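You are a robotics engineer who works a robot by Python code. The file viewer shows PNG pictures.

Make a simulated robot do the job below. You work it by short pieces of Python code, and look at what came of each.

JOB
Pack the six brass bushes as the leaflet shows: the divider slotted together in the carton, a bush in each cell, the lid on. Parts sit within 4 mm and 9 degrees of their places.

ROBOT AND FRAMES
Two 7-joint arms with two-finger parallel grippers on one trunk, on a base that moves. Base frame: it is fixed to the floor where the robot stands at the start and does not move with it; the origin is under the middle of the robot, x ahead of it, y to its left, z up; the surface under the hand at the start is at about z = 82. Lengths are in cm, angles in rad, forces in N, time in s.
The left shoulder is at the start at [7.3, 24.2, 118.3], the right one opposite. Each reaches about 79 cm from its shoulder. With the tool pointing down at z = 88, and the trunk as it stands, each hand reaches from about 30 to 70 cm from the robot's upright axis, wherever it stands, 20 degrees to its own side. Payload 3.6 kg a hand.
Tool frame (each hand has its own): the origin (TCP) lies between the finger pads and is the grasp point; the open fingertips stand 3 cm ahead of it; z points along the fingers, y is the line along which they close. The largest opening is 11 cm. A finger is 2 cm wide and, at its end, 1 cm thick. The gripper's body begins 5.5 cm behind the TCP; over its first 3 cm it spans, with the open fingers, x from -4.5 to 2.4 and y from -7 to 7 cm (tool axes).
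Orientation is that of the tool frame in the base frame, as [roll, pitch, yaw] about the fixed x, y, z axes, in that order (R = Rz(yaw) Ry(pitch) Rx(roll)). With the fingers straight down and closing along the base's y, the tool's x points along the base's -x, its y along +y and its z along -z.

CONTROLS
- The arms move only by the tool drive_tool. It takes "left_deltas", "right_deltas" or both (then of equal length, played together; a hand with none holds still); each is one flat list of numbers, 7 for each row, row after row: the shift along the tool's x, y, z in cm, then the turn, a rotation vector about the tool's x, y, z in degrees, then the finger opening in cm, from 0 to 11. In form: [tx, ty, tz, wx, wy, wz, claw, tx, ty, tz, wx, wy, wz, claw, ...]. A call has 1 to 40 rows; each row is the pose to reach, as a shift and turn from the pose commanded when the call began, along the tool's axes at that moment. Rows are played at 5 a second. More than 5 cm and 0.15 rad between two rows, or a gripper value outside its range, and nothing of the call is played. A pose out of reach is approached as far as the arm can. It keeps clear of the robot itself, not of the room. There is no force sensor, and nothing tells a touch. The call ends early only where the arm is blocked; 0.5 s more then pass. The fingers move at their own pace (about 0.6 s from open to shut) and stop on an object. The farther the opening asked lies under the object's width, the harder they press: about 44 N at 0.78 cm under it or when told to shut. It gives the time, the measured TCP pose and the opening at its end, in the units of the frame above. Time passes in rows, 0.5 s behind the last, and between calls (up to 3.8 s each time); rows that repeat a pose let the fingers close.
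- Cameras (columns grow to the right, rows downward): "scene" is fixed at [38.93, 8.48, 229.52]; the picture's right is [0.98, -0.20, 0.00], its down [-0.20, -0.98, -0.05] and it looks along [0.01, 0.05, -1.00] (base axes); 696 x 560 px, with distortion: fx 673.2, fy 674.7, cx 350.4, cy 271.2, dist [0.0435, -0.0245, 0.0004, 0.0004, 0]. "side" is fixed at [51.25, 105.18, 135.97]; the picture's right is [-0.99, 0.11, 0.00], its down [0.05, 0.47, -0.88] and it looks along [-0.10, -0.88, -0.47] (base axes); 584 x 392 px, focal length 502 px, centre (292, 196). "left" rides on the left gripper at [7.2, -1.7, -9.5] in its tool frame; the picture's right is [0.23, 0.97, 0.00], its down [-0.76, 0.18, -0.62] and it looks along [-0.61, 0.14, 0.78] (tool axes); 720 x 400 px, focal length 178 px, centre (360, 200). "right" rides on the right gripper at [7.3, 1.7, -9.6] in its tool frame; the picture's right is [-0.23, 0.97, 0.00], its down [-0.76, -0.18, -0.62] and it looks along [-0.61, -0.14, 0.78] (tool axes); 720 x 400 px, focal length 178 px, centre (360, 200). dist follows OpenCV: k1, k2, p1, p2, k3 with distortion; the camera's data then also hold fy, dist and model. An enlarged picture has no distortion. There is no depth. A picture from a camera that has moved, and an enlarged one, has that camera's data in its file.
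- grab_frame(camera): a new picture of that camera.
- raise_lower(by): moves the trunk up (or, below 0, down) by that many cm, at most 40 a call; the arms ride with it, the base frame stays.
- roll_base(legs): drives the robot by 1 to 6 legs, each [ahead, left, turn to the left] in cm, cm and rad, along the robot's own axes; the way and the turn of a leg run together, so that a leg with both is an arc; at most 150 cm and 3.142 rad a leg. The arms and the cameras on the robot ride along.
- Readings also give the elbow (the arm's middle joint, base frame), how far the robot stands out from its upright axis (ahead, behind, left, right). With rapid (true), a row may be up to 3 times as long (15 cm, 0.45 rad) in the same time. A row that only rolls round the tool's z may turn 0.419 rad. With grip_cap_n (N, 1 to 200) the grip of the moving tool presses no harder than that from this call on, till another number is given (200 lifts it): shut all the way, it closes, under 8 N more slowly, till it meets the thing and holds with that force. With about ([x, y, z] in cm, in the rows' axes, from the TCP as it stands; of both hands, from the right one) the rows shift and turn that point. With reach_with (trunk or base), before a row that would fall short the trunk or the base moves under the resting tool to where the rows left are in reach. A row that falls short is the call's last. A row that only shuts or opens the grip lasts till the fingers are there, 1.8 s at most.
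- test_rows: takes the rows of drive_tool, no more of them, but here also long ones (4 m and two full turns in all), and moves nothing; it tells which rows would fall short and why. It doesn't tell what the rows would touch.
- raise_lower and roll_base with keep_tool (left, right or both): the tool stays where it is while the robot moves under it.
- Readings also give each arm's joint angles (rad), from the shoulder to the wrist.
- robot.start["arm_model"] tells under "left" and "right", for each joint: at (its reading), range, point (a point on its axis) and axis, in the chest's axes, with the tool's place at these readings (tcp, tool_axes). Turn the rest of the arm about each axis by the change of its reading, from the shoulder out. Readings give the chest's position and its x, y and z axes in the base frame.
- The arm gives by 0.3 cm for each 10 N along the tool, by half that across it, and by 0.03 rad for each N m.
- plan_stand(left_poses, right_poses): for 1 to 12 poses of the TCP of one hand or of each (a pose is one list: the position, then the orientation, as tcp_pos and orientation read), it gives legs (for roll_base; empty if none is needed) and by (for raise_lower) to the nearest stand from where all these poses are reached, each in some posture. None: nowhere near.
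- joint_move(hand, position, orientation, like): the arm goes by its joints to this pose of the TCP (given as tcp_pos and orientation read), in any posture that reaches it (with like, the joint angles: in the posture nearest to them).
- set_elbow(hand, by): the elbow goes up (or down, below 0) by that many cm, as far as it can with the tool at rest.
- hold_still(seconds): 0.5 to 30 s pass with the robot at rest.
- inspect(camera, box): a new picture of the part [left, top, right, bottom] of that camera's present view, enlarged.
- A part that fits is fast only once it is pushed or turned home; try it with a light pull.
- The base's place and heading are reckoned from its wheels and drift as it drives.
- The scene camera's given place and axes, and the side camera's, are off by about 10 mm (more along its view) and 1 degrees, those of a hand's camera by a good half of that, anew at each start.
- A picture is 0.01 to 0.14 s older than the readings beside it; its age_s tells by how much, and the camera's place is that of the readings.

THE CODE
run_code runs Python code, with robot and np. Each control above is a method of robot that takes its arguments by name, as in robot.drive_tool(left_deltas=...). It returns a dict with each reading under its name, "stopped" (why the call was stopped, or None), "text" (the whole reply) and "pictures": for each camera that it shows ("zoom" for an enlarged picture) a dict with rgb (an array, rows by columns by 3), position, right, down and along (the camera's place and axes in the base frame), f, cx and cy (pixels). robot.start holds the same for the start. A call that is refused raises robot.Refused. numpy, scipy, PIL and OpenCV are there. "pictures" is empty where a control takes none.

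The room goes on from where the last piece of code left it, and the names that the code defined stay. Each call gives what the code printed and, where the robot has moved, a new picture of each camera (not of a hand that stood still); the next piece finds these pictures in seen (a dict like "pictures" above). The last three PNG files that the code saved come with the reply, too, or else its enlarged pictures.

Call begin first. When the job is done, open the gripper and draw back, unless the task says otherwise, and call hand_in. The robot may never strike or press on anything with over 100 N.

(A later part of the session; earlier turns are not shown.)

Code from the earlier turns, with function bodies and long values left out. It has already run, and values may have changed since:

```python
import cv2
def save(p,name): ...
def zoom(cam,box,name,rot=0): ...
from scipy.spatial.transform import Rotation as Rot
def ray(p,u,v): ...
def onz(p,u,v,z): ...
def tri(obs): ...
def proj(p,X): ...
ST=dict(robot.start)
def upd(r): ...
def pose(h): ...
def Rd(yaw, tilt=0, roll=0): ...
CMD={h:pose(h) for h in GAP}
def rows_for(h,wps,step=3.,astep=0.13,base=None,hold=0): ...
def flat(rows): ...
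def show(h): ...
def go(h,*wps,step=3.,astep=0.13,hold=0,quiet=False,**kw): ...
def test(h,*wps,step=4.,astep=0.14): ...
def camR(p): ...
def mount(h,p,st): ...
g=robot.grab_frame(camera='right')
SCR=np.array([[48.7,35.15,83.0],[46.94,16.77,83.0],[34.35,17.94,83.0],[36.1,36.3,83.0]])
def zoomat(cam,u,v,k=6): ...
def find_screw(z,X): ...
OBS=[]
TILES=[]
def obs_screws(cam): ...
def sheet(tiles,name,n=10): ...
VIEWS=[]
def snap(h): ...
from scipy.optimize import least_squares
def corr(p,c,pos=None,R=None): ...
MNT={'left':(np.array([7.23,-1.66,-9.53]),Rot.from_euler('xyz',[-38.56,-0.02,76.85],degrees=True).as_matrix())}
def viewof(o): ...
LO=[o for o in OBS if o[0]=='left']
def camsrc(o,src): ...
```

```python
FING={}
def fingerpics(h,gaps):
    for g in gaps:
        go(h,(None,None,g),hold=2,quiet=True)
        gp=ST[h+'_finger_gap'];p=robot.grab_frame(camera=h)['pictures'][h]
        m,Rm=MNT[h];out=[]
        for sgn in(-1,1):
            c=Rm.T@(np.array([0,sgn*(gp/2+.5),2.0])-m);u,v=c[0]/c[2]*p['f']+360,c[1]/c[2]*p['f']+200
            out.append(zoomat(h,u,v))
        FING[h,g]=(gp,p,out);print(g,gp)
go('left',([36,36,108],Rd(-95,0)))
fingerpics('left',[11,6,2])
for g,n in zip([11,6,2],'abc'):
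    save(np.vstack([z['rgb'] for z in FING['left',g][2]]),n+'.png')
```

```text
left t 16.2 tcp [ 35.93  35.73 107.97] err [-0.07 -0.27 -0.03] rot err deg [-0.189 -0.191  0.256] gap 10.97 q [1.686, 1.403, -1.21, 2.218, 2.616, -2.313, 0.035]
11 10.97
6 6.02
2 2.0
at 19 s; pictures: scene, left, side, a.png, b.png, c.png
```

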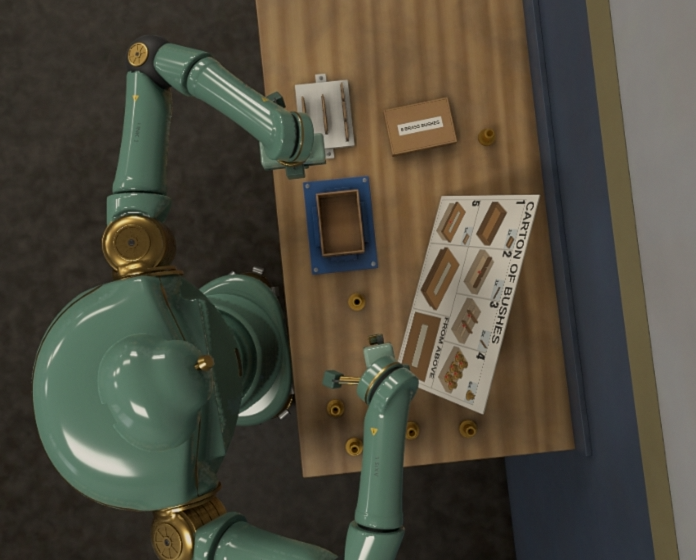

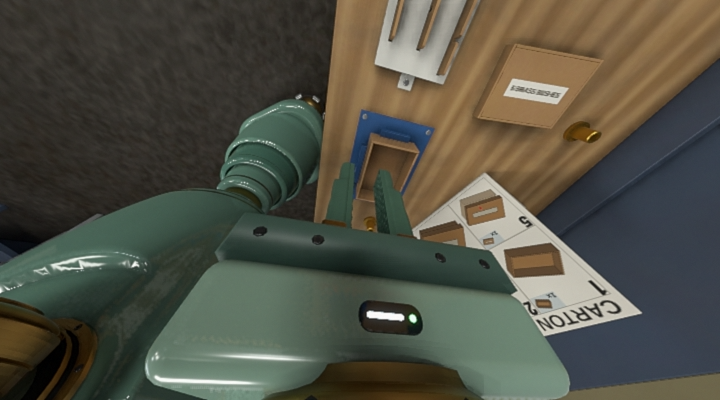

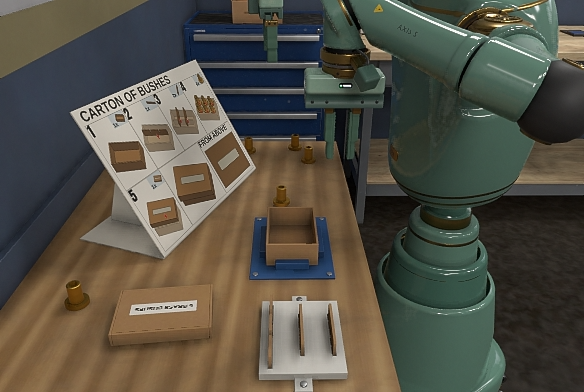

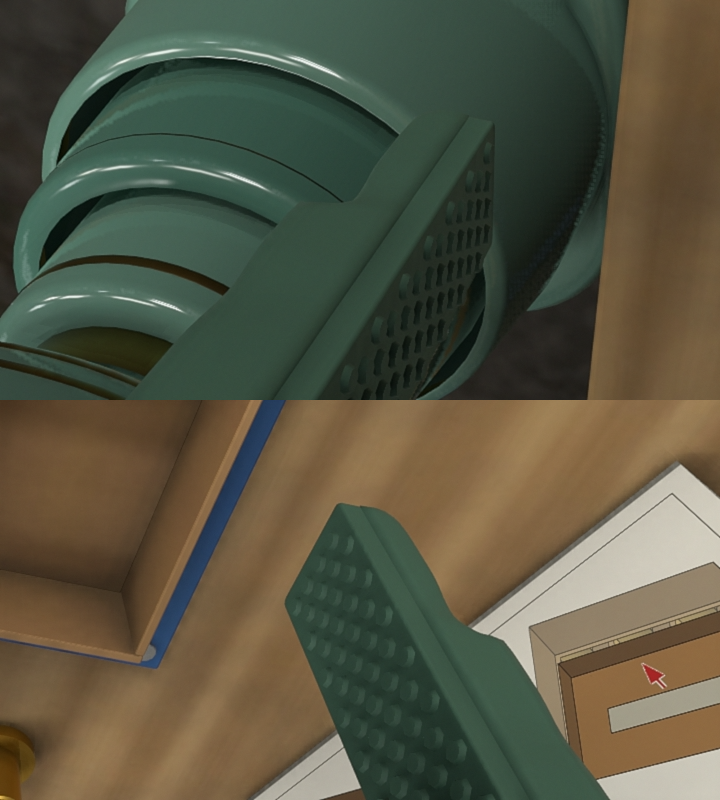

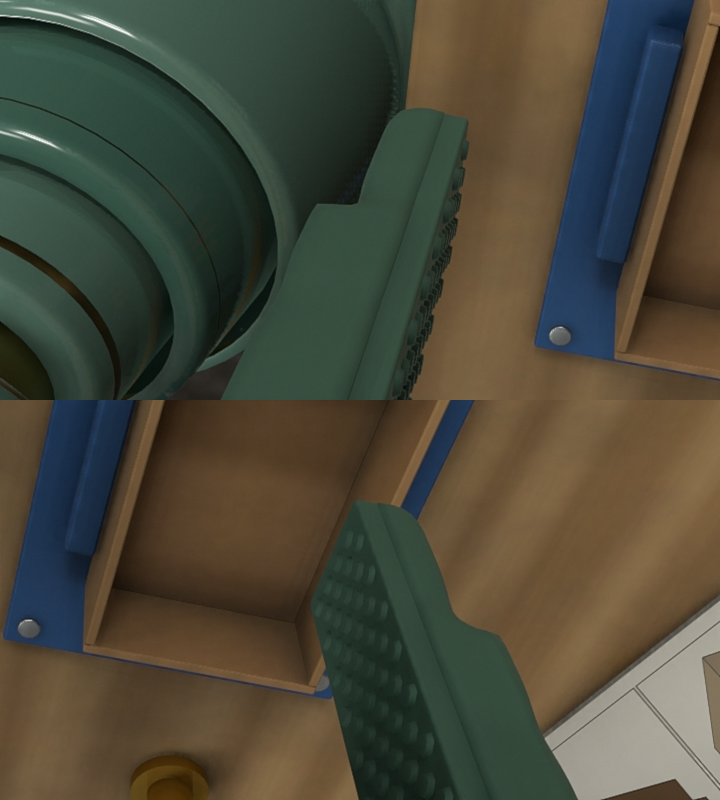

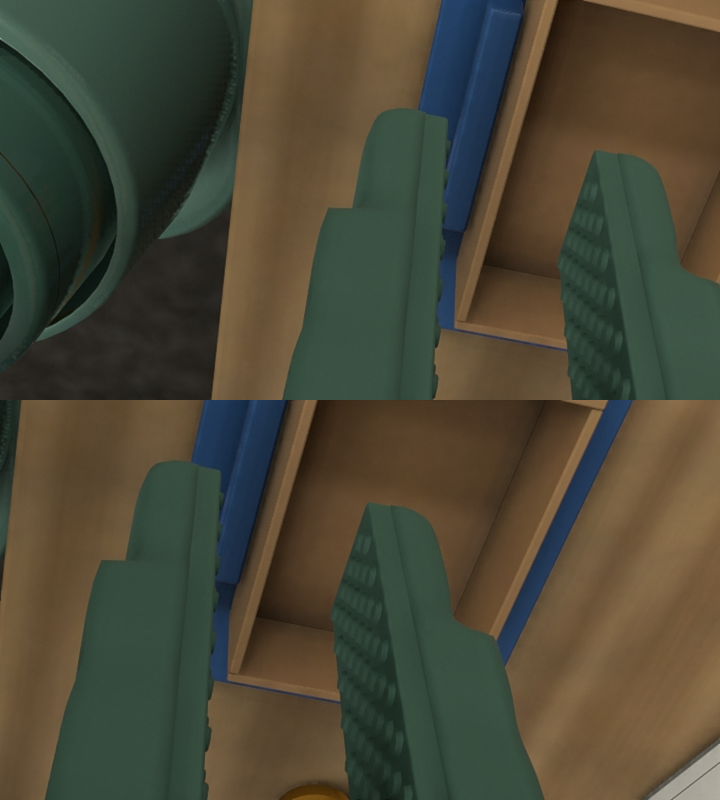

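```python
def intool(z,M):
    q=dict(z);q['position']=M[0];q['right'],q['down'],q['along']=M[1].T;return q
def mnt_corr(h,c):
    m,Rm=MNT[h];return m+Rm@c[:3],Rm@Rot.from_rotvec(c[3:6]).as_matrix()
FO={'left':[(11,0,1,-1,(494,123)),(11,0,-1,-1,(492,243)),(11,1,1,1,(339,103)),(11,1,-1,1,(285,203)),
 (6,0,1,-1,(468,119)),(6,1,1,1,(355,102)),(6,1,-1,1,(311,203)),(2,0,1,-1,(447,118)),(2,0,1,1,(596,152)),(2,1,1,-1,(220,70)),(2,1,1,1,(369,103)),(2,1,-1,1,(331,210))]}
def fused(v):
    h=v['h'];m,Rm=MNT[h];Rc=camR(v['p'])@Rm.T;tc=v['p']['position']-Rc@m
    R=Rot.from_matrix([Rc,v['tcp'][1]]).mean().as_matrix()
    return (tc+v['tcp'][0])/2,R
for v in VIEWS: print(fused(v)[0]-v['cmd'][0],Rot.from_matrix(fused(v)[1]@v['cmd'][1].T).as_rotvec(degrees=True))
def rect(x):
    c,s=np.cos(x[3]),np.sin(x[3]);u=np.array([c,s,0]);w=np.array([-s,c,0])
    return np.array([x[:3]+a*x[4]*u+b*x[5]*w for a,b in[(1,1),(1,-1),(-1,-1),(-1,1)]])
def fres(h,c,dl,w):
    out=[];M=mnt_corr(h,c)
    for g,k,sx,sy,uv in FO[h]:
        gp,_,zs=FING[h,g];q=intool(zs[k],M);X=np.array([sx*w,sy*(gp/2+dl),3.0])
        out+=list((proj(q,X)[0]-uv)/q['f']*15)
    return out
def res(x,usef=True):
    P=rect(x[6:12]);out=[];M=mnt_corr('left',x[:6]);pv=x[14:].reshape(-1,6)
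    for o in LO:
        v=viewof(o);i=[id(a) for a in VIEWS].index(id(v));t,R=fused(v);t=t+pv[i,:3];R=Rot.from_rotvec(pv[i,3:]).as_matrix()@R
        q=intool(o[2],(t+R@M[0],R@M[1]))
        out+=list((proj(q,P[o[1]])[0]-o[3])/1.0)
    out+=list((pv/np.array([.05]*3+[.001]*3)).ravel())
    if usef: out+=list(np.array(fres('left',x[:6],x[12],x[13]))/0.02)
    out+=[(x[12]-.05)/.1,(x[13]-1)/.1]
    return np.array(out)
for usef in(False,True):
    s=least_squares(res,np.r_[np.zeros(6),42,25.5,83,-.08,6.4,9.4,.05,1,np.zeros(6*len(VIEWS))],args=(usef,))
    x=s.x;sd=np.sqrt(np.diag(np.linalg.inv(s.jac.T@s.jac)))
    print(x[:3],np.degrees(x[3:6]),x[6:9],np.degrees(x[9]),x[10:14],'cost',2*s.cost,len(s.fun)-len(x));print('sd',sd[:14])
print(s.fun[:2*len(LO)]);print(x[14:].reshape(-1,6));print(np.array(fres('left',x[:6],x[12],x[13])));print(mnt_corr('left',x[:6]))
```

```text
[-0.061 -0.197  0.037] [0.008 0.118 0.053]
[-0.076 -0.127  0.058] [-0.247 -0.054  0.083]
[ 0.093 -0.167 -0.022] [-0.249 -0.118 -0.125]
[ 0.029 -0.194  0.14 ] [-0.099 -0.077 -0.05 ]
[-0.065 -0.142  0.043] [ 0.005 -0.126 -0.013]
[-0.072 -0.118  0.044] [-0.018 -0.301  0.067]
[ 0.102 -0.147  0.03 ] [-0.167 -0.045 -0.06 ]
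[ 0.006 -0.075  0.055] [-0.272  0.032 -0.097]
[-0.327  0.269 -1.415] [ 0.11  -0.177 -0.095] [42.231 25.443 82.77 ] -4.881975385713014 [6.466 9.456 0.05  1.   ] cost 9.536125664600437 36
sd [0.091 0.114 0.12  0.002 0.003 0.004 0.023 0.025 0.265 0.004 0.048 0.069 0.1   0.1  ]
[-0.379  0.109 -1.374] [-0.003 -0.131 -0.046] [42.234 25.426 82.43 ] -4.914151072415408 [6.52  9.534 0.09  0.958] cost 21.67579403589331 60
sd [0.028 0.029 0.045 0.002 0.002 0.001 0.023 0.023 0.148 0.002 0.035 0.051 0.01  0.008]
[ 0.191 -0.053  0.14   0.278 -0.182 -0.446 -0.083  0.383  0.133 -0.097  0.096  0.017 -0.426  0.093  0.421  0.567  0.292 -0.391  0.305  0.477 -0.341  0.025
 -0.011 -0.073  0.36  -0.83  -0.116 -0.048  0.144 -0.026 -0.403  0.517  0.334  0.428 -0.068 -0.217 -0.159 -0.042 -0.317 -0.315  0.38  -0.028  0.004  0.015
 -0.183  0.323  0.056 -0.078]
[[-0.007 -0.005  0.02  -0.     0.    -0.   ]
 [ 0.026  0.007 -0.02   0.    -0.    -0.   ]
 [-0.075  0.018 -0.002  0.     0.     0.   ]
 [-0.012 -0.028 -0.01  -0.     0.     0.001]
 [ 0.062 -0.02  -0.025 -0.    -0.    -0.   ]
 [ 0.016  0.003  0.022  0.    -0.    -0.   ]
 [-0.035  0.028 -0.008  0.     0.    -0.   ]
 [ 0.024 -0.003  0.023 -0.    -0.    -0.   ]]
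[ 0.002 -0.009 -0.014  0.001 -0.01   0.009 -0.013 -0.007 -0.013  0.001  0.019 -0.02   0.01   0.011  0.007  0.016 -0.01  -0.022  0.008  0.02  -0.009 -0.004
  0.017 -0.006]
(array([  7.895,  -2.205, -10.672]), array([[ 0.227, -0.761, -0.608],
       [ 0.974,  0.179,  0.139],
       [ 0.003, -0.623,  0.782]]))
at 19 s; pictures: none, as the robot has not moved
```

```python
from PIL import ImageDraw
TM={'left':mnt_corr('left',x[:6])};PL=x[6:12].copy();SCR=rect(PL);FD=x[12:14].copy()
FIX={'scene':np.zeros(6),'side':np.zeros(6)}
def toolpose(h,p=None):
    if p is None: p=robot.grab_frame(camera=h)['pictures'][h]
    return fused(dict(h=h,p=p,tcp=pose(h)))
def cal(cam,z,tp=None):
    if cam in FIX: return corr(z,FIX[cam])
    t,R=toolpose(cam,z) if tp is None else tp
    return intool(z,(t+R@TM[cam][0],R@TM[cam][1]))
WH={'left':(720,400),'right':(720,400),'scene':(696,560),'side':(584,392)}
def mosaic(cam,pts,maxt=12,pad=4,tp=None,kmax=6):
    # one sharp pinhole picture that covers the given 3D points
    p=cal(cam,robot.grab_frame(camera=cam)['pictures'][cam],tp);W,H=WH[cam];uv=proj(p,pts)
    l,t=np.maximum(uv.min(0)-pad,0);r_,b=np.minimum(uv.max(0)+pad,[W,H])
    for k in [6,5,4,3,2,1.5]:
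        if k>kmax: continue
        w,h=W/k,H/k;nx=int(np.ceil((r_-l)/(w-5)));ny=int(np.ceil((b-t)/(h-5)))
        if nx*ny<=maxt: break
    f=p['f']*k;cx=(p['cx']-l)*k;cy=(p['cy']-t)*k;sz=(int((r_-l)*k),int((b-t)*k))
    out=np.zeros((sz[1],sz[0],3),np.uint8);gain=None
    for j in range(ny):
        for i in range(nx):
            z=zoomat(cam,l+(i+.5)*(r_-l)/nx,t+(j+.5)*(b-t)/ny,k);s_=f/z['f']
            A=np.array([[s_,0,cx-s_*z['cx']],[0,s_,cy-s_*z['cy']]])
            im=cv2.warpAffine(z['rgb'],A,sz,flags=cv2.INTER_LINEAR);mk=cv2.warpAffine(np.full(z['rgb'].shape[:2],255,np.uint8),A,sz)==255
            out[mk]=im[mk]
    q={k_:p[k_] for k_ in('position','right','down','along')};q.update(rgb=out,f=f,cx=cx,cy=cy);return q
def frame(c,yaw):
    return np.array(c,float),Rot.from_euler('z',yaw,degrees=True).as_matrix()
def W_(F,P): return np.array(P,float)@F[1].T+F[0]
def L_(F,P): return (np.array(P,float)-F[0])@F[1]
def boxpts(F,xr,yr,zr): return W_(F,[[a,b,c] for a in xr for b in yr for c in zr])
def ortho(p,F,ax,val,ur,vr,sc=50,grid=1.0,gain=1.0):
    # plane of frame F: ax='z' -> u=x,v=y ; ax='x' -> u=y,v=z ; ax='y' -> u=x,v=z ; v points up
    us=np.arange(int((ur[1]-ur[0])*sc))/sc+ur[0];vs=vr[1]-np.arange(int((vr[1]-vr[0])*sc))/sc
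    U,V=np.meshgrid(us,vs);K=np.full(U.shape,val)
    P={'z':(U,V,K),'x':(K,U,V),'y':(U,K,V)}[ax];uv=proj(p,W_(F,np.stack(P,-1).reshape(-1,3))).astype(np.float32).reshape(*U.shape,2)
    im=cv2.remap(p['rgb'],uv[...,0],uv[...,1],cv2.INTER_LINEAR);im=np.clip(im*gain,0,255).astype(np.uint8)
    if grid:
        for a in np.arange(np.ceil(ur[0]/grid)*grid,ur[1],grid):
            X=int(round((a-ur[0])*sc));cv2.line(im,(X,0),(X,8),(255,255,0));cv2.putText(im,'%g'%round(a,2),(X-6,20),0,.35,(255,255,0))
            for b in np.arange(np.ceil(vr[0]/grid)*grid,vr[1],grid):
                Y=int(round((vr[1]-b)*sc));cv2.drawMarker(im,(X,Y),(0,255,255),cv2.MARKER_CROSS,3)
        for b in np.arange(np.ceil(vr[0]/grid)*grid,vr[1],grid):
            Y=int(round((vr[1]-b)*sc));cv2.line(im,(0,Y),(8,Y),(255,255,0));cv2.putText(im,'%g'%round(b,2),(10,Y+4),0,.35,(255,255,0))
    return im
CF=frame([PL[0],PL[1],0],np.degrees(PL[3]))
go('left',([40.5,21,97],Rd(-95,0),11),hold=1)
snap('left');print(obs_screws('left'))
mA=mosaic('left',boxpts(CF,(-7.5,7.5),(-10,10),(82,87.5)));save(mA,'a.png')
go('left',([45,26,96],Rd(-5,0),11),hold=1)
snap('left');print(obs_screws('left'))
mB=mosaic('left',boxpts(CF,(-7.5,7.5),(-10,10),(82,87.5)));save(mB,'b.png')
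save(np.hstack([ortho(m,CF,'z',86.8,(-6,6),(-8,8)) for m in(mA,mB)]),'c.png')
print(mA['rgb'].shape,mB['rgb'].shape)
```

```text
left t 21.0 tcp [40.54 20.87 97.04] err [ 0.04 -0.13  0.04] rot err deg [ 0.179  0.076 -0.03 ] gap 10.99 q [1.456, 0.906, -1.34, 2.164, 2.15, -2.072, 0.276]
[2]
left t 24.2 tcp [44.95 25.9  96.04] err [-0.05 -0.1   0.04] rot err deg [-0.044 -0.111  0.268] gap 10.99 q [1.576, 0.984, -1.497, 1.984, 2.084, -1.89, 1.522]
[0, 1, 3]
(1205, 1359, 3) (1218, 1534, 3)
at 24 s; pictures: scene, left, side, a.png, b.png, c.png
```

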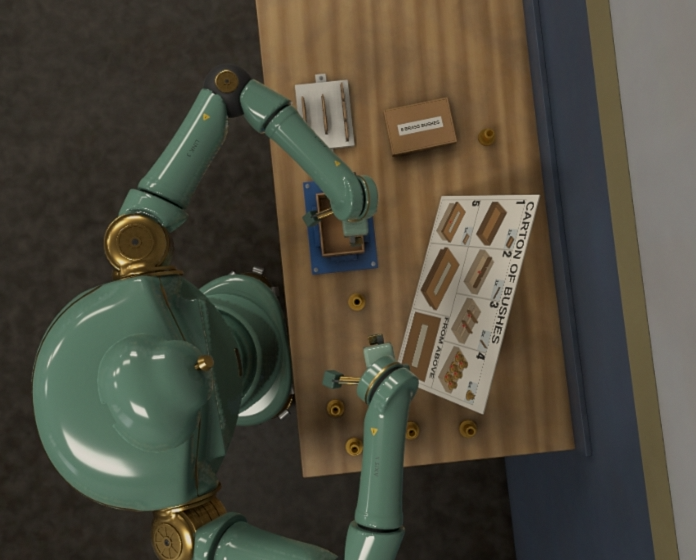

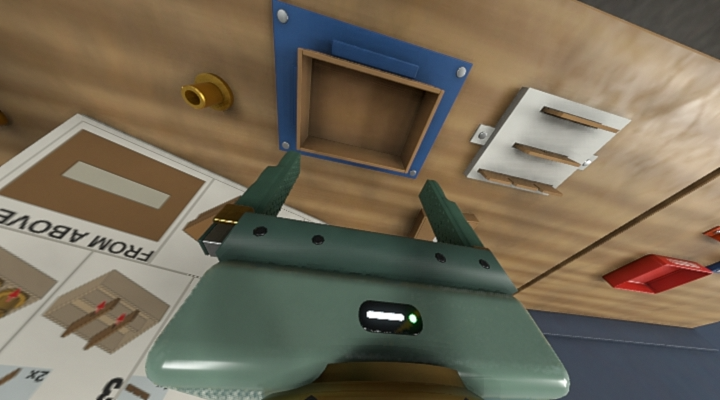

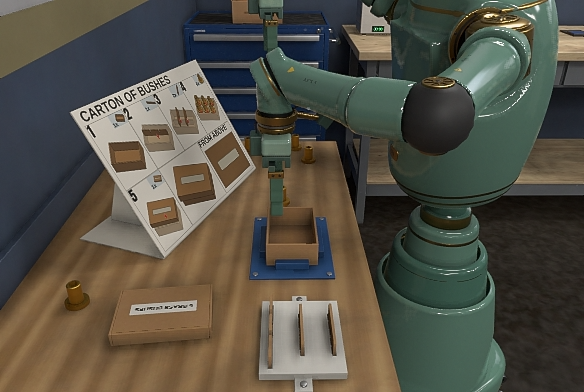

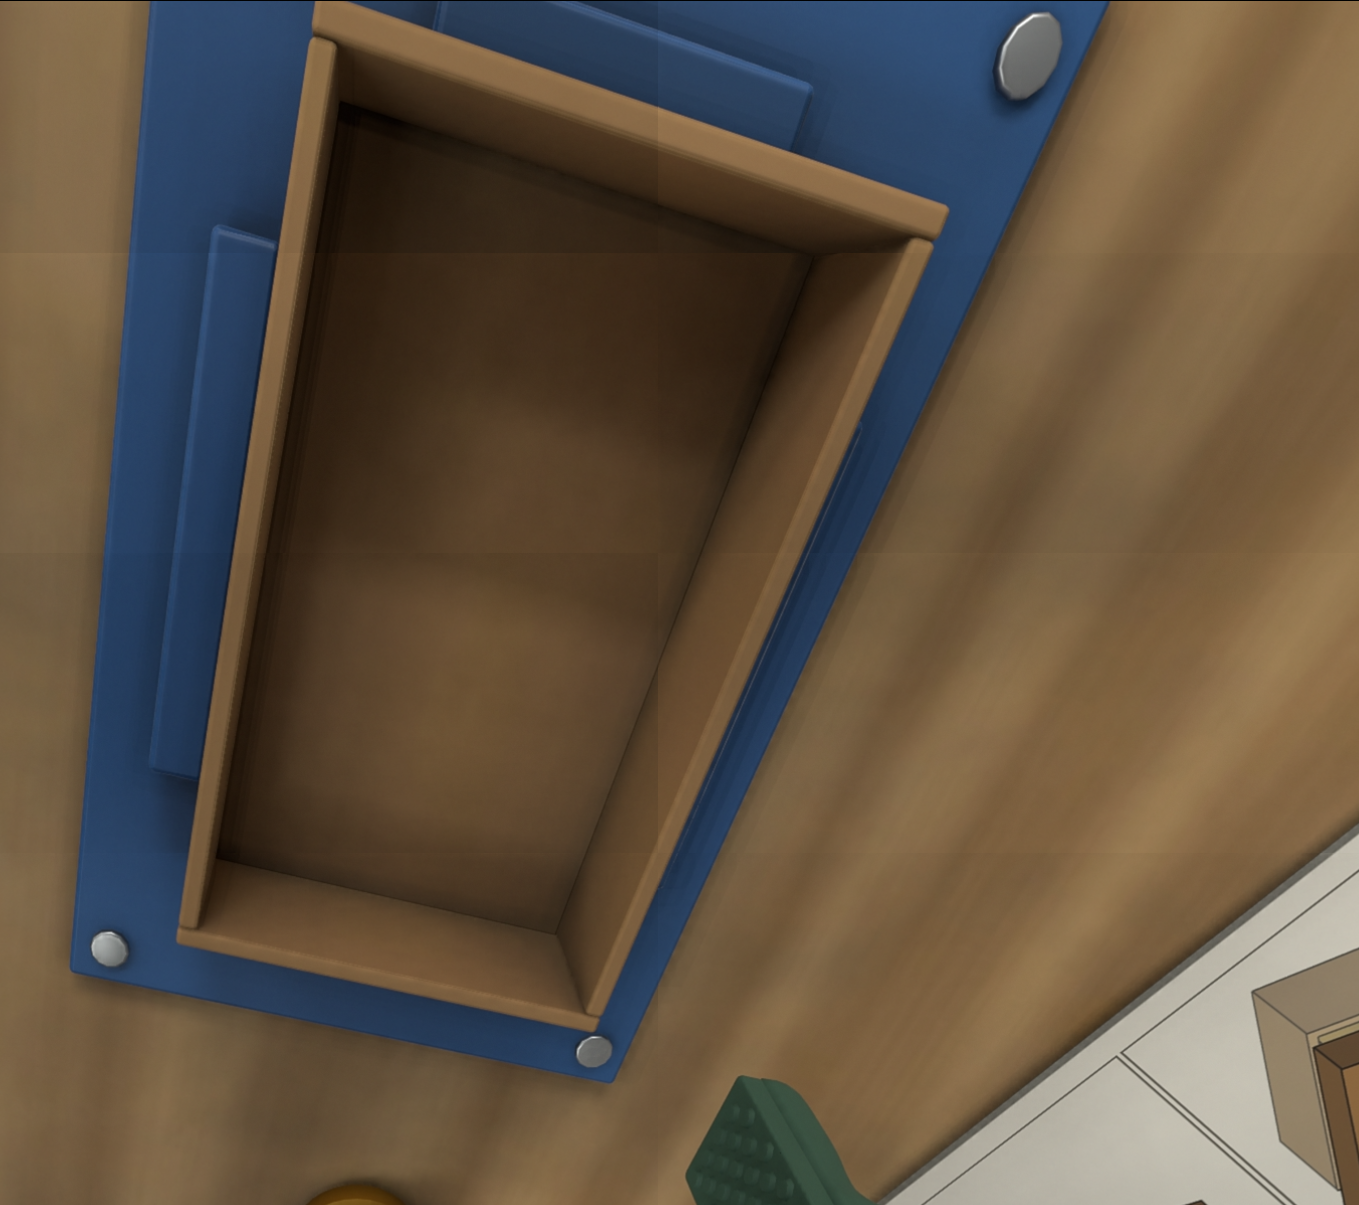

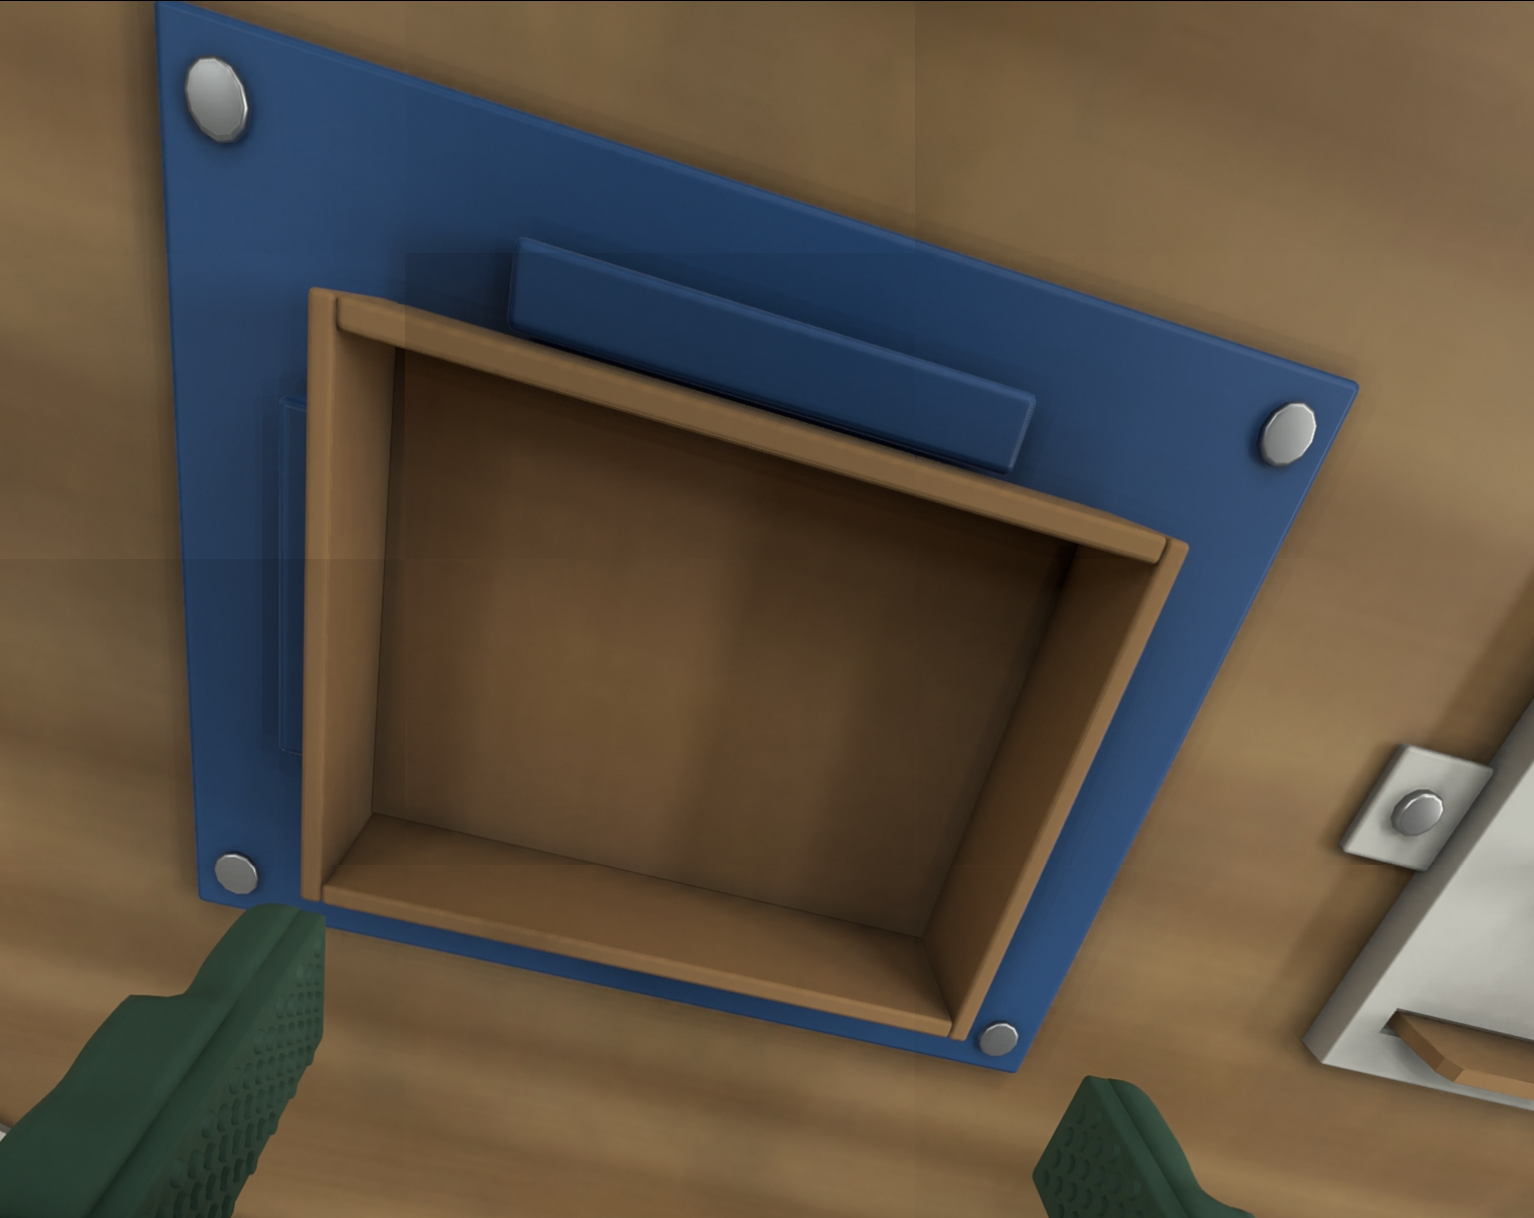

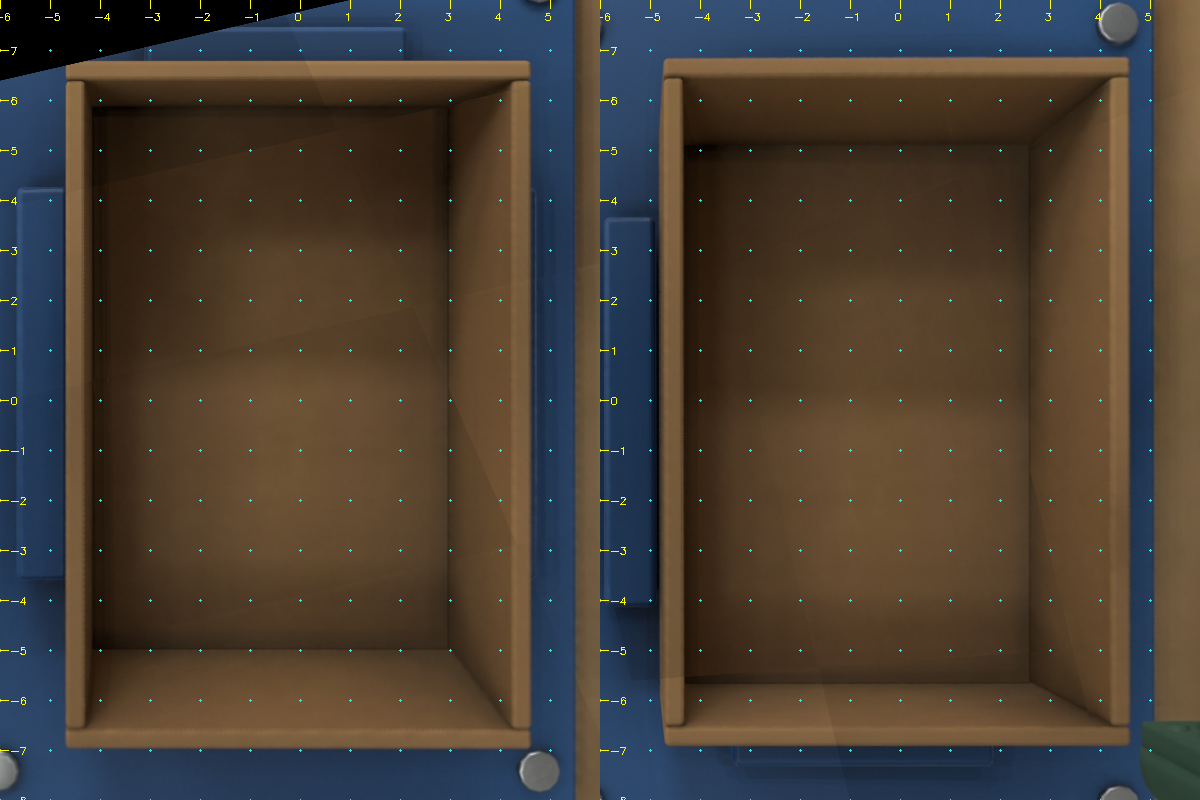

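```python
for a,b in [((812,256),(922,937)),((556,934),(373,812)),((948,208),(964,1040)),((597,1031),(303,897)),((177,941),(311,288))]:
    X,e=tri([(mA,*a),(mB,*b)]);print(L_(CF,X),e)
RF=frame([43.7,49.9,0],-4.9)
go('left',([43,48,97],Rd(-5,0),11),hold=1)
mC=mosaic('left',boxpts(RF,(-6.5,6.5),(-9.5,9.5),(82,87)));save(mC,'a.png')
go('left',([44,45,96],Rd(-95,0),11),hold=1)
mD=mosaic('left',boxpts(RF,(-6.5,6.5),(-9.5,9.5),(82,87)));save(mD,'b.png')
save(np.hstack([ortho(m,RF,'z',85.3,(-6.5,6.5),(-9.5,9.5),sc=45) for m in(mC,mD)]),'c.png')
```

```text
[ 4.022  6.338 83.169] [0.03, 0.03]
[ 4.105 -6.404 83.069] [0.04, 0.04]
[ 4.443  6.739 87.056] [0.02, 0.02]
[ 4.595 -6.867 86.833] [0.05, 0.05]
[-4.675 -6.853 86.884] [0.02, 0.02]
left t 26.3 tcp [42.9  47.76 97.08] err [-0.1  -0.24  0.08] rot err deg [-0.215 -0.097  0.153] gap 10.99 q [1.487, 1.422, -1.379, 1.761, 2.124, -1.862, 0.841]
left t 29.4 tcp [43.9  44.81 96.06] err [-0.1  -0.19  0.06] rot err deg [-0.293 -0.066 -0.145] gap 10.99 q [1.356, 1.353, -1.25, 1.787, 2.094, -1.883, -0.637]
at 29 s; pictures: scene, left, side, a.png, b.png, c.png
```

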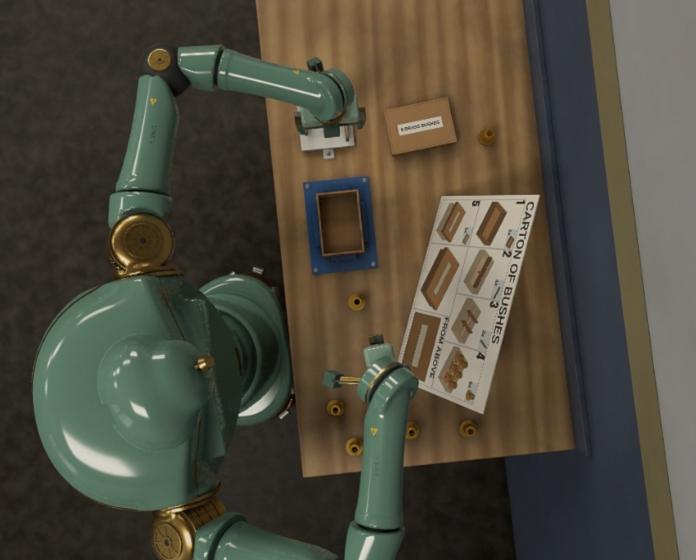

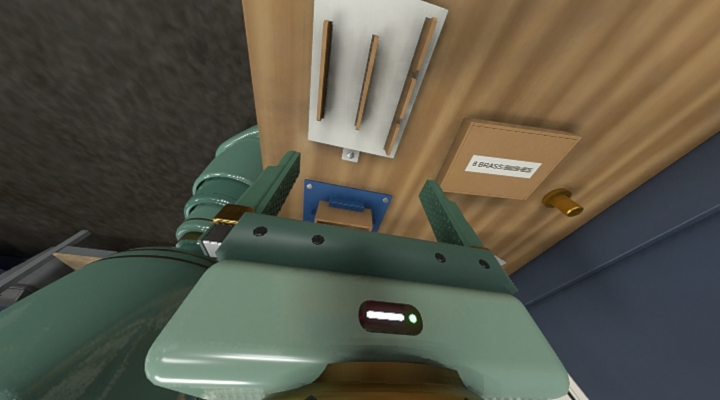

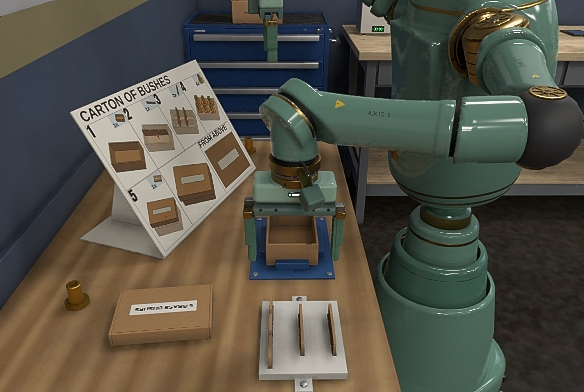

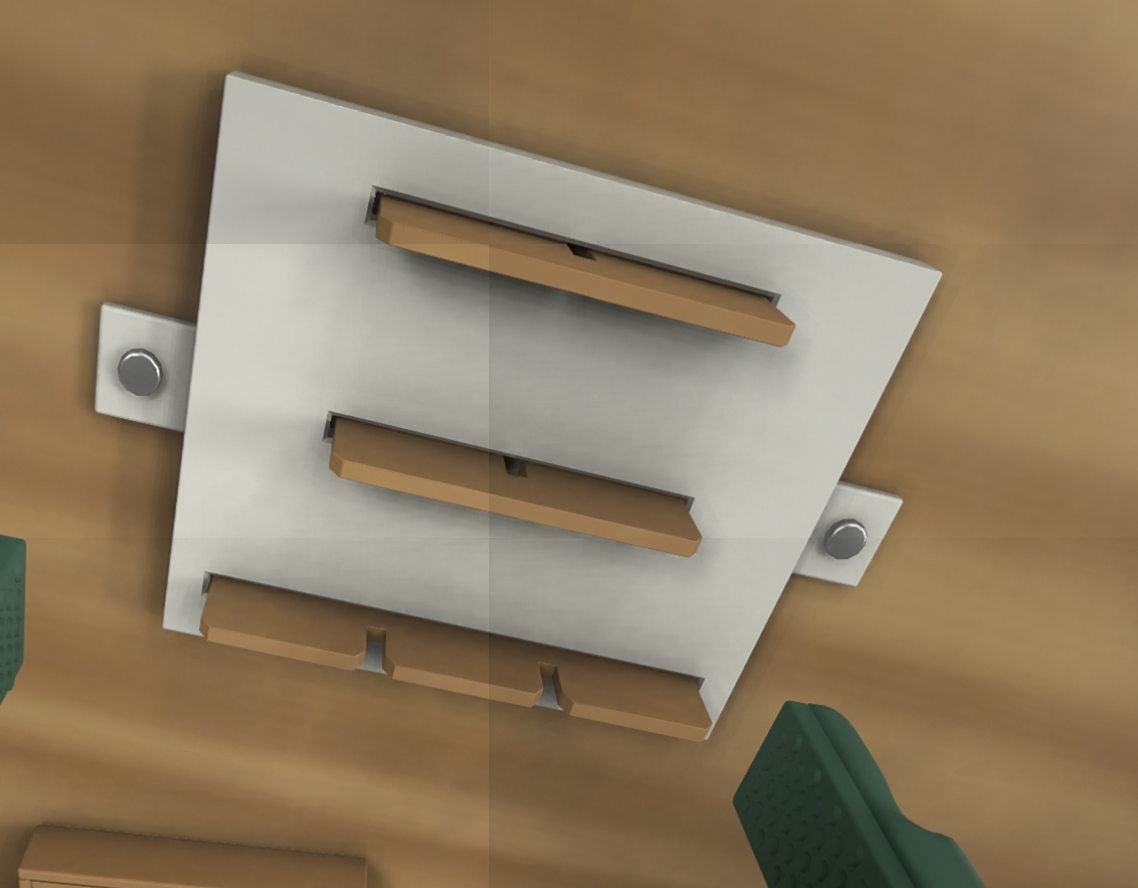

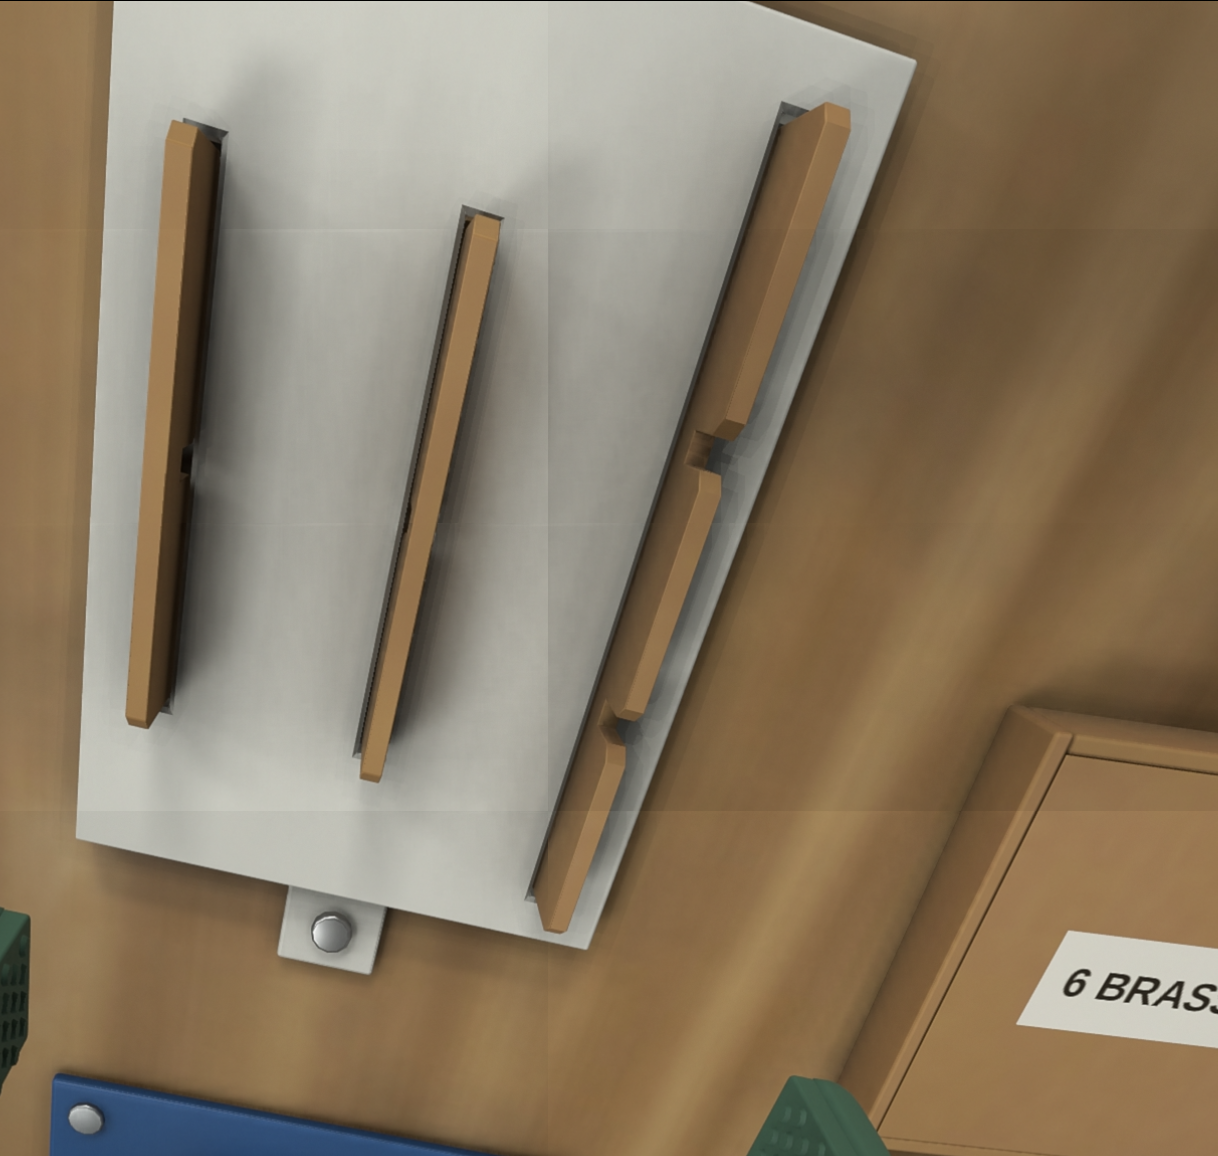

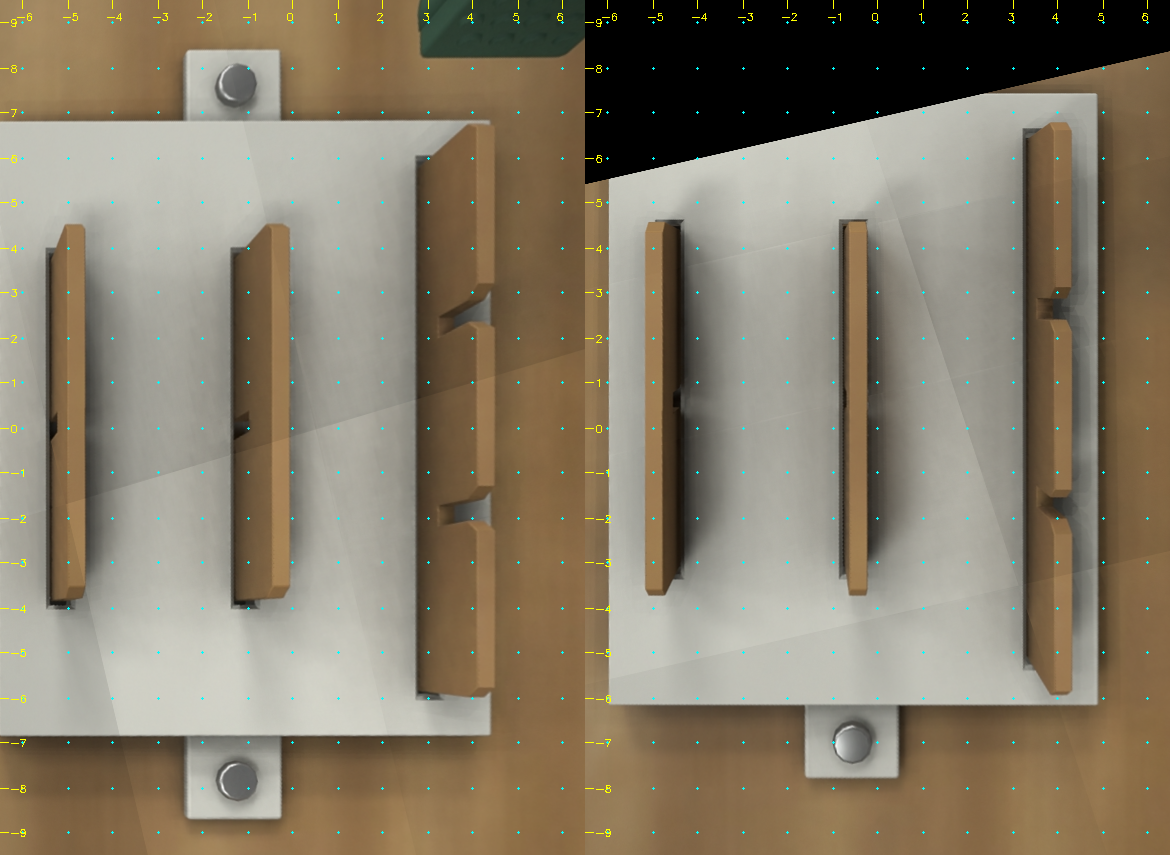

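```python
for a,b in [((140,371),(331,932)),((227,76),(76,838)),((163,628),(587,949)),((707,740),(917,61))]:
    X,e=tri([(mC,*a),(mD,*b)]);print(L_(RF,X),e)
save(np.hstack([ortho(m,RF,'z',85.75,(-5.5,5),(-6.5,7.5),sc=65) for m in(mC,mD)]),'a.png')
save(np.vstack([ortho(m,RF,'x',3.8,(-6.5,7.5),(82,86.5),sc=80,grid=.5) for m in(mC,mD)]+[ortho(mC,RF,'x',-0.65,(-6.5,7.5),(82,86.5),sc=80,grid=.5)]),'b.png')
```

```text
[-0.428 -8.236 82.638] [0.02, 0.02]
[-6.345 -7.001 83.339] [0.04, 0.04]
[ 5.508 -7.001 83.317] [0.03, 0.03]
[ 5.459  7.813 83.407] [0.03, 0.03]
at 29 s; pictures: a.png, b.png
```

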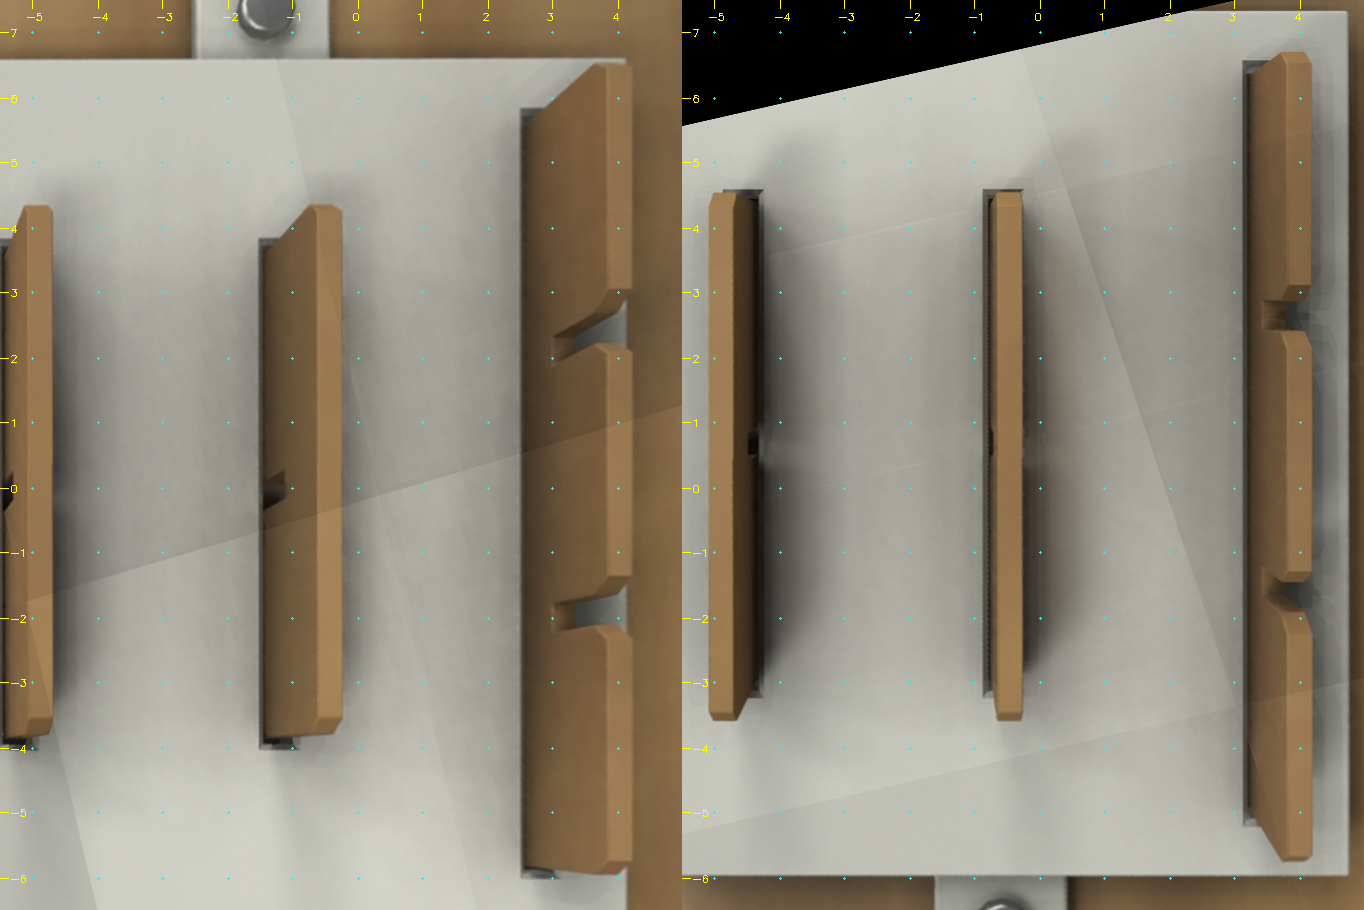

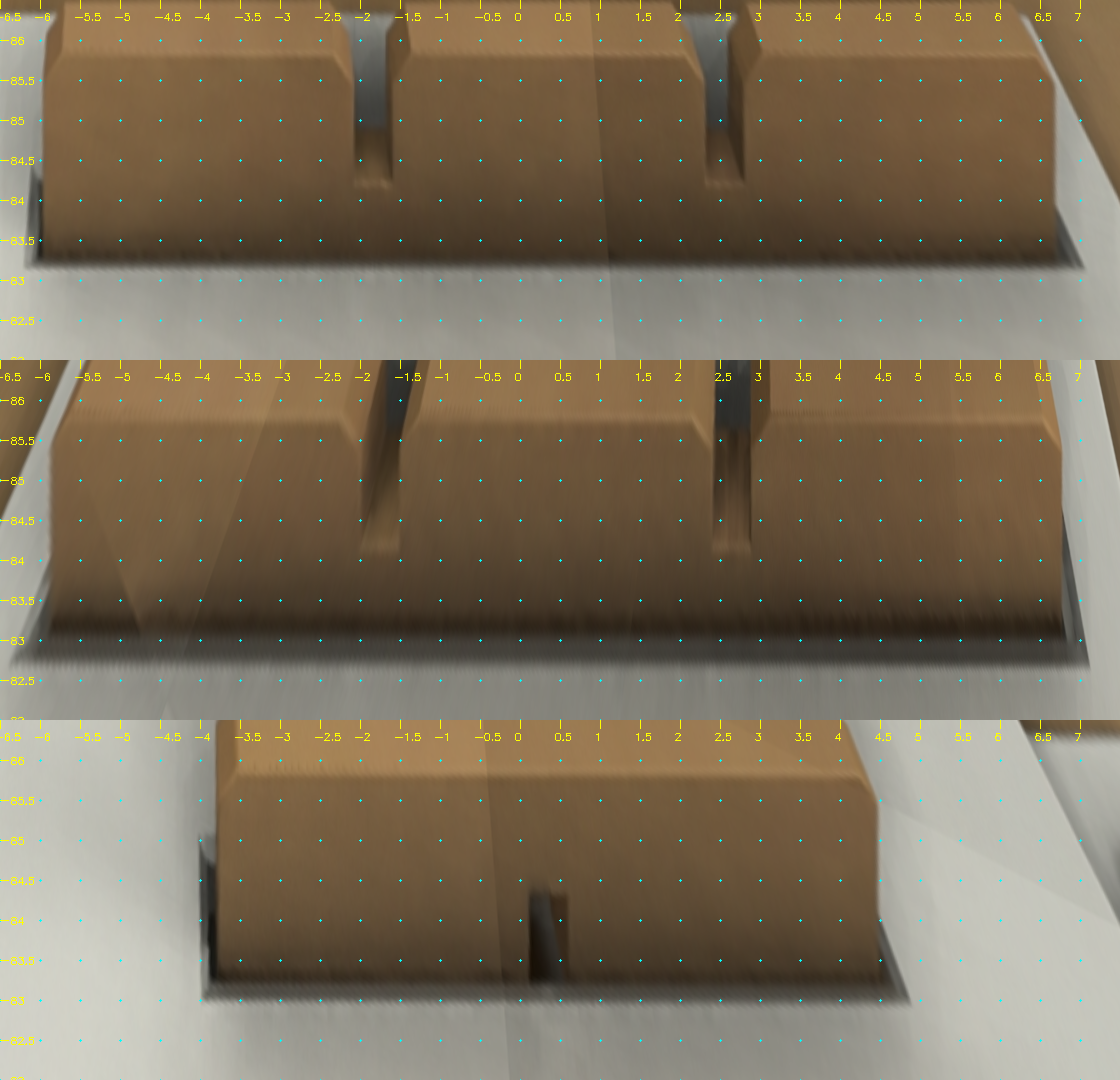

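```python
go('left',([47,56,103],Rd(-95,0),2.4))
MNT['right']=(np.array([7.23,1.66,-9.53]),Rot.from_euler('xyz',[-38.56,0.02,103.15],degrees=True).as_matrix())
for P,R in [([43,22,100],Rd(0)),([42,29,98],Rd(85)),([42,24,98],Rd(45)),([42,22,98],Rd(-50)),([42,24,100],Rd(-95))]:
    test('right',(P,R))
r=go('right',([42,10,108],Rd(0)),([43,22,100],Rd(0)),hold=1);print(r['text'])
snap('right');print(obs_screws('right'))
```

```text
left t 30.9 tcp [ 46.98  55.93 102.78] err [-0.02 -0.07 -0.22] rot err deg [-0.117 -0.024 -0.202] gap 2.37 q [1.525, 1.297, -1.199, 1.333, 2.229, -2.159, -0.89]
right hand would fall short: row 8 (row 8: joint 2 at its end (1 is at the shoulder); short by 3.6 cm and 0.0 rad; no clear posture reaches the last pose from here; it does with the base 7.1 cm ahead and 7.1 to the left; it does with the tool turned by [0.262, 0.0, 0.0] rad about the base axes; with reach_with the robot looks for a place from which the rows are in reach)
right hand would fall short: row 6, 7, 8, 9, 10, 11 (row 6: joint 7 at its end (1 is at the shoulder); short by 0.9 cm and 0.035 rad; no clear posture reaches the last pose from here; it does with the base 0.0 cm ahead and 10.0 to the left; with reach_with the robot looks for a place from which the rows are in reach)
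right hand would fall short: row 8, 9 (row 8: joint 2, 7 at its end (1 is at the shoulder); short by 1.9 cm and 0.052 rad; no clear posture reaches the last pose from here; it does with the base 7.1 cm ahead and 7.1 to the left; it does with the tool turned by [0.262, 0.0, 0.0] rad about the base axes; with reach_with the robot looks for a place from which the rows are in reach)
right hand would fall short: row 9 (row 9: joint 2 at its end (1 is at the shoulder); short by 3.5 cm and 0.087 rad; no clear posture reaches the last pose from here; it does with the base 7.1 cm ahead and 7.1 to the left; it does with the tool turned by [0.262, -0.017, 0.0] rad about the base axes; with reach_with the robot looks for a place from which the rows are in reach)
right hand would fall short: row 11, 12 (row 11: joint 2 at its end (1 is at the shoulder); short by 2.9 cm and 0.14 rad; no clear posture reaches the last pose from here; it does with the base 7.1 cm ahead and 7.1 to the left; it does with the tool turned by [0.262, -0.017, 0.0] rad about the base axes; with reach_with the robot looks for a place from which the rows are in reach)
t: 33.5
left_tcp_pos: [46.87, 55.82, 102.86]
left_orientation: [3.141, -0.001, 1.483]
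left_finger_gap: 2.37
left_joint angles: [1.548, 1.299, -1.223, 1.337, 2.231, -2.155, -0.888]
left_elbow: [18.42, 53.46, 117.53]
right_tcp_pos: [42.65, 18.84, 101.87]
right_orientation: [3.141, -0.002, 3.141]
right_finger_gap: 11.0
right_joint angles: [1.806, -0.412, -1.593, 0.977, -2.086, 1.909, -2.368]
right_elbow: [34.55, -9.17, 120.77]
right hand out of reach, approached as far as the arm can: row 10 (row 10: joint 2 at its end (1 is at the shoulder); short by 0.9 cm and 0.0 rad)
right joints allow a turn about the tool's z of: [5.411, -0.698]
trunk travel left (down, up): [-29.9, 46.4]
robot x, y, heading: [-0.31, -0.01, -0.001]
stands out: [52.7, 27.3, 65.9, 31.2]
chest position: [5.35, 0.07, 118.68]
chest axes: [[0.9891, 0.0, -0.1473], [0.0, 1.0, 0.0], [0.1473, 0.0, 0.9891]]
right t 33.5 tcp [ 42.65  18.84 101.87] err [0. 0. 0.] rot err deg [0. 0. 0.] gap 11.0 q [1.806, -0.412, -1.593, 0.977, -2.086, 1.909, -2.368]
t: 33.5
left_tcp_pos: [46.87, 55.82, 102.86]
left_orientation: [3.141, -0.001, 1.483]
left_finger_gap: 2.37
left_joint angles: [1.548, 1.299, -1.223, 1.337, 2.231, -2.155, -0.888]
left_elbow: [18.42, 53.46, 117.53]
right_tcp_pos: [42.65, 18.84, 101.87]
right_orientation: [3.141, -0.002, 3.141]
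right_finger_gap: 11.0
right_joint angles: [1.806, -0.412, -1.593, 0.977, -2.086, 1.909, -2.368]
right_elbow: [34.55, -9.17, 120.77]
right hand out of reach, approached as far as the arm can: row 10 (row 10: joint 2 at its end (1 is at the shoulder); short by 0.9 cm and 0.0 rad)
right joints allow a turn about the tool's z of: [5.411, -0.698]
trunk travel left (down, up): [-29.9, 46.4]
robot x, y, heading: [-0.31, -0.01, -0.001]
stands out: [52.7, 27.3, 65.9, 31.2]
chest position: [5.35, 0.07, 118.68]
chest axes: [[0.9891, 0.0, -0.1473], [0.0, 1.0, 0.0], [0.1473, 0.0, 0.9891]]
[1, 2, 3]
at 33 s; pictures: scene, right, left, side, 163_zoom.png, 164_zoom.png, 165_zoom.png
```

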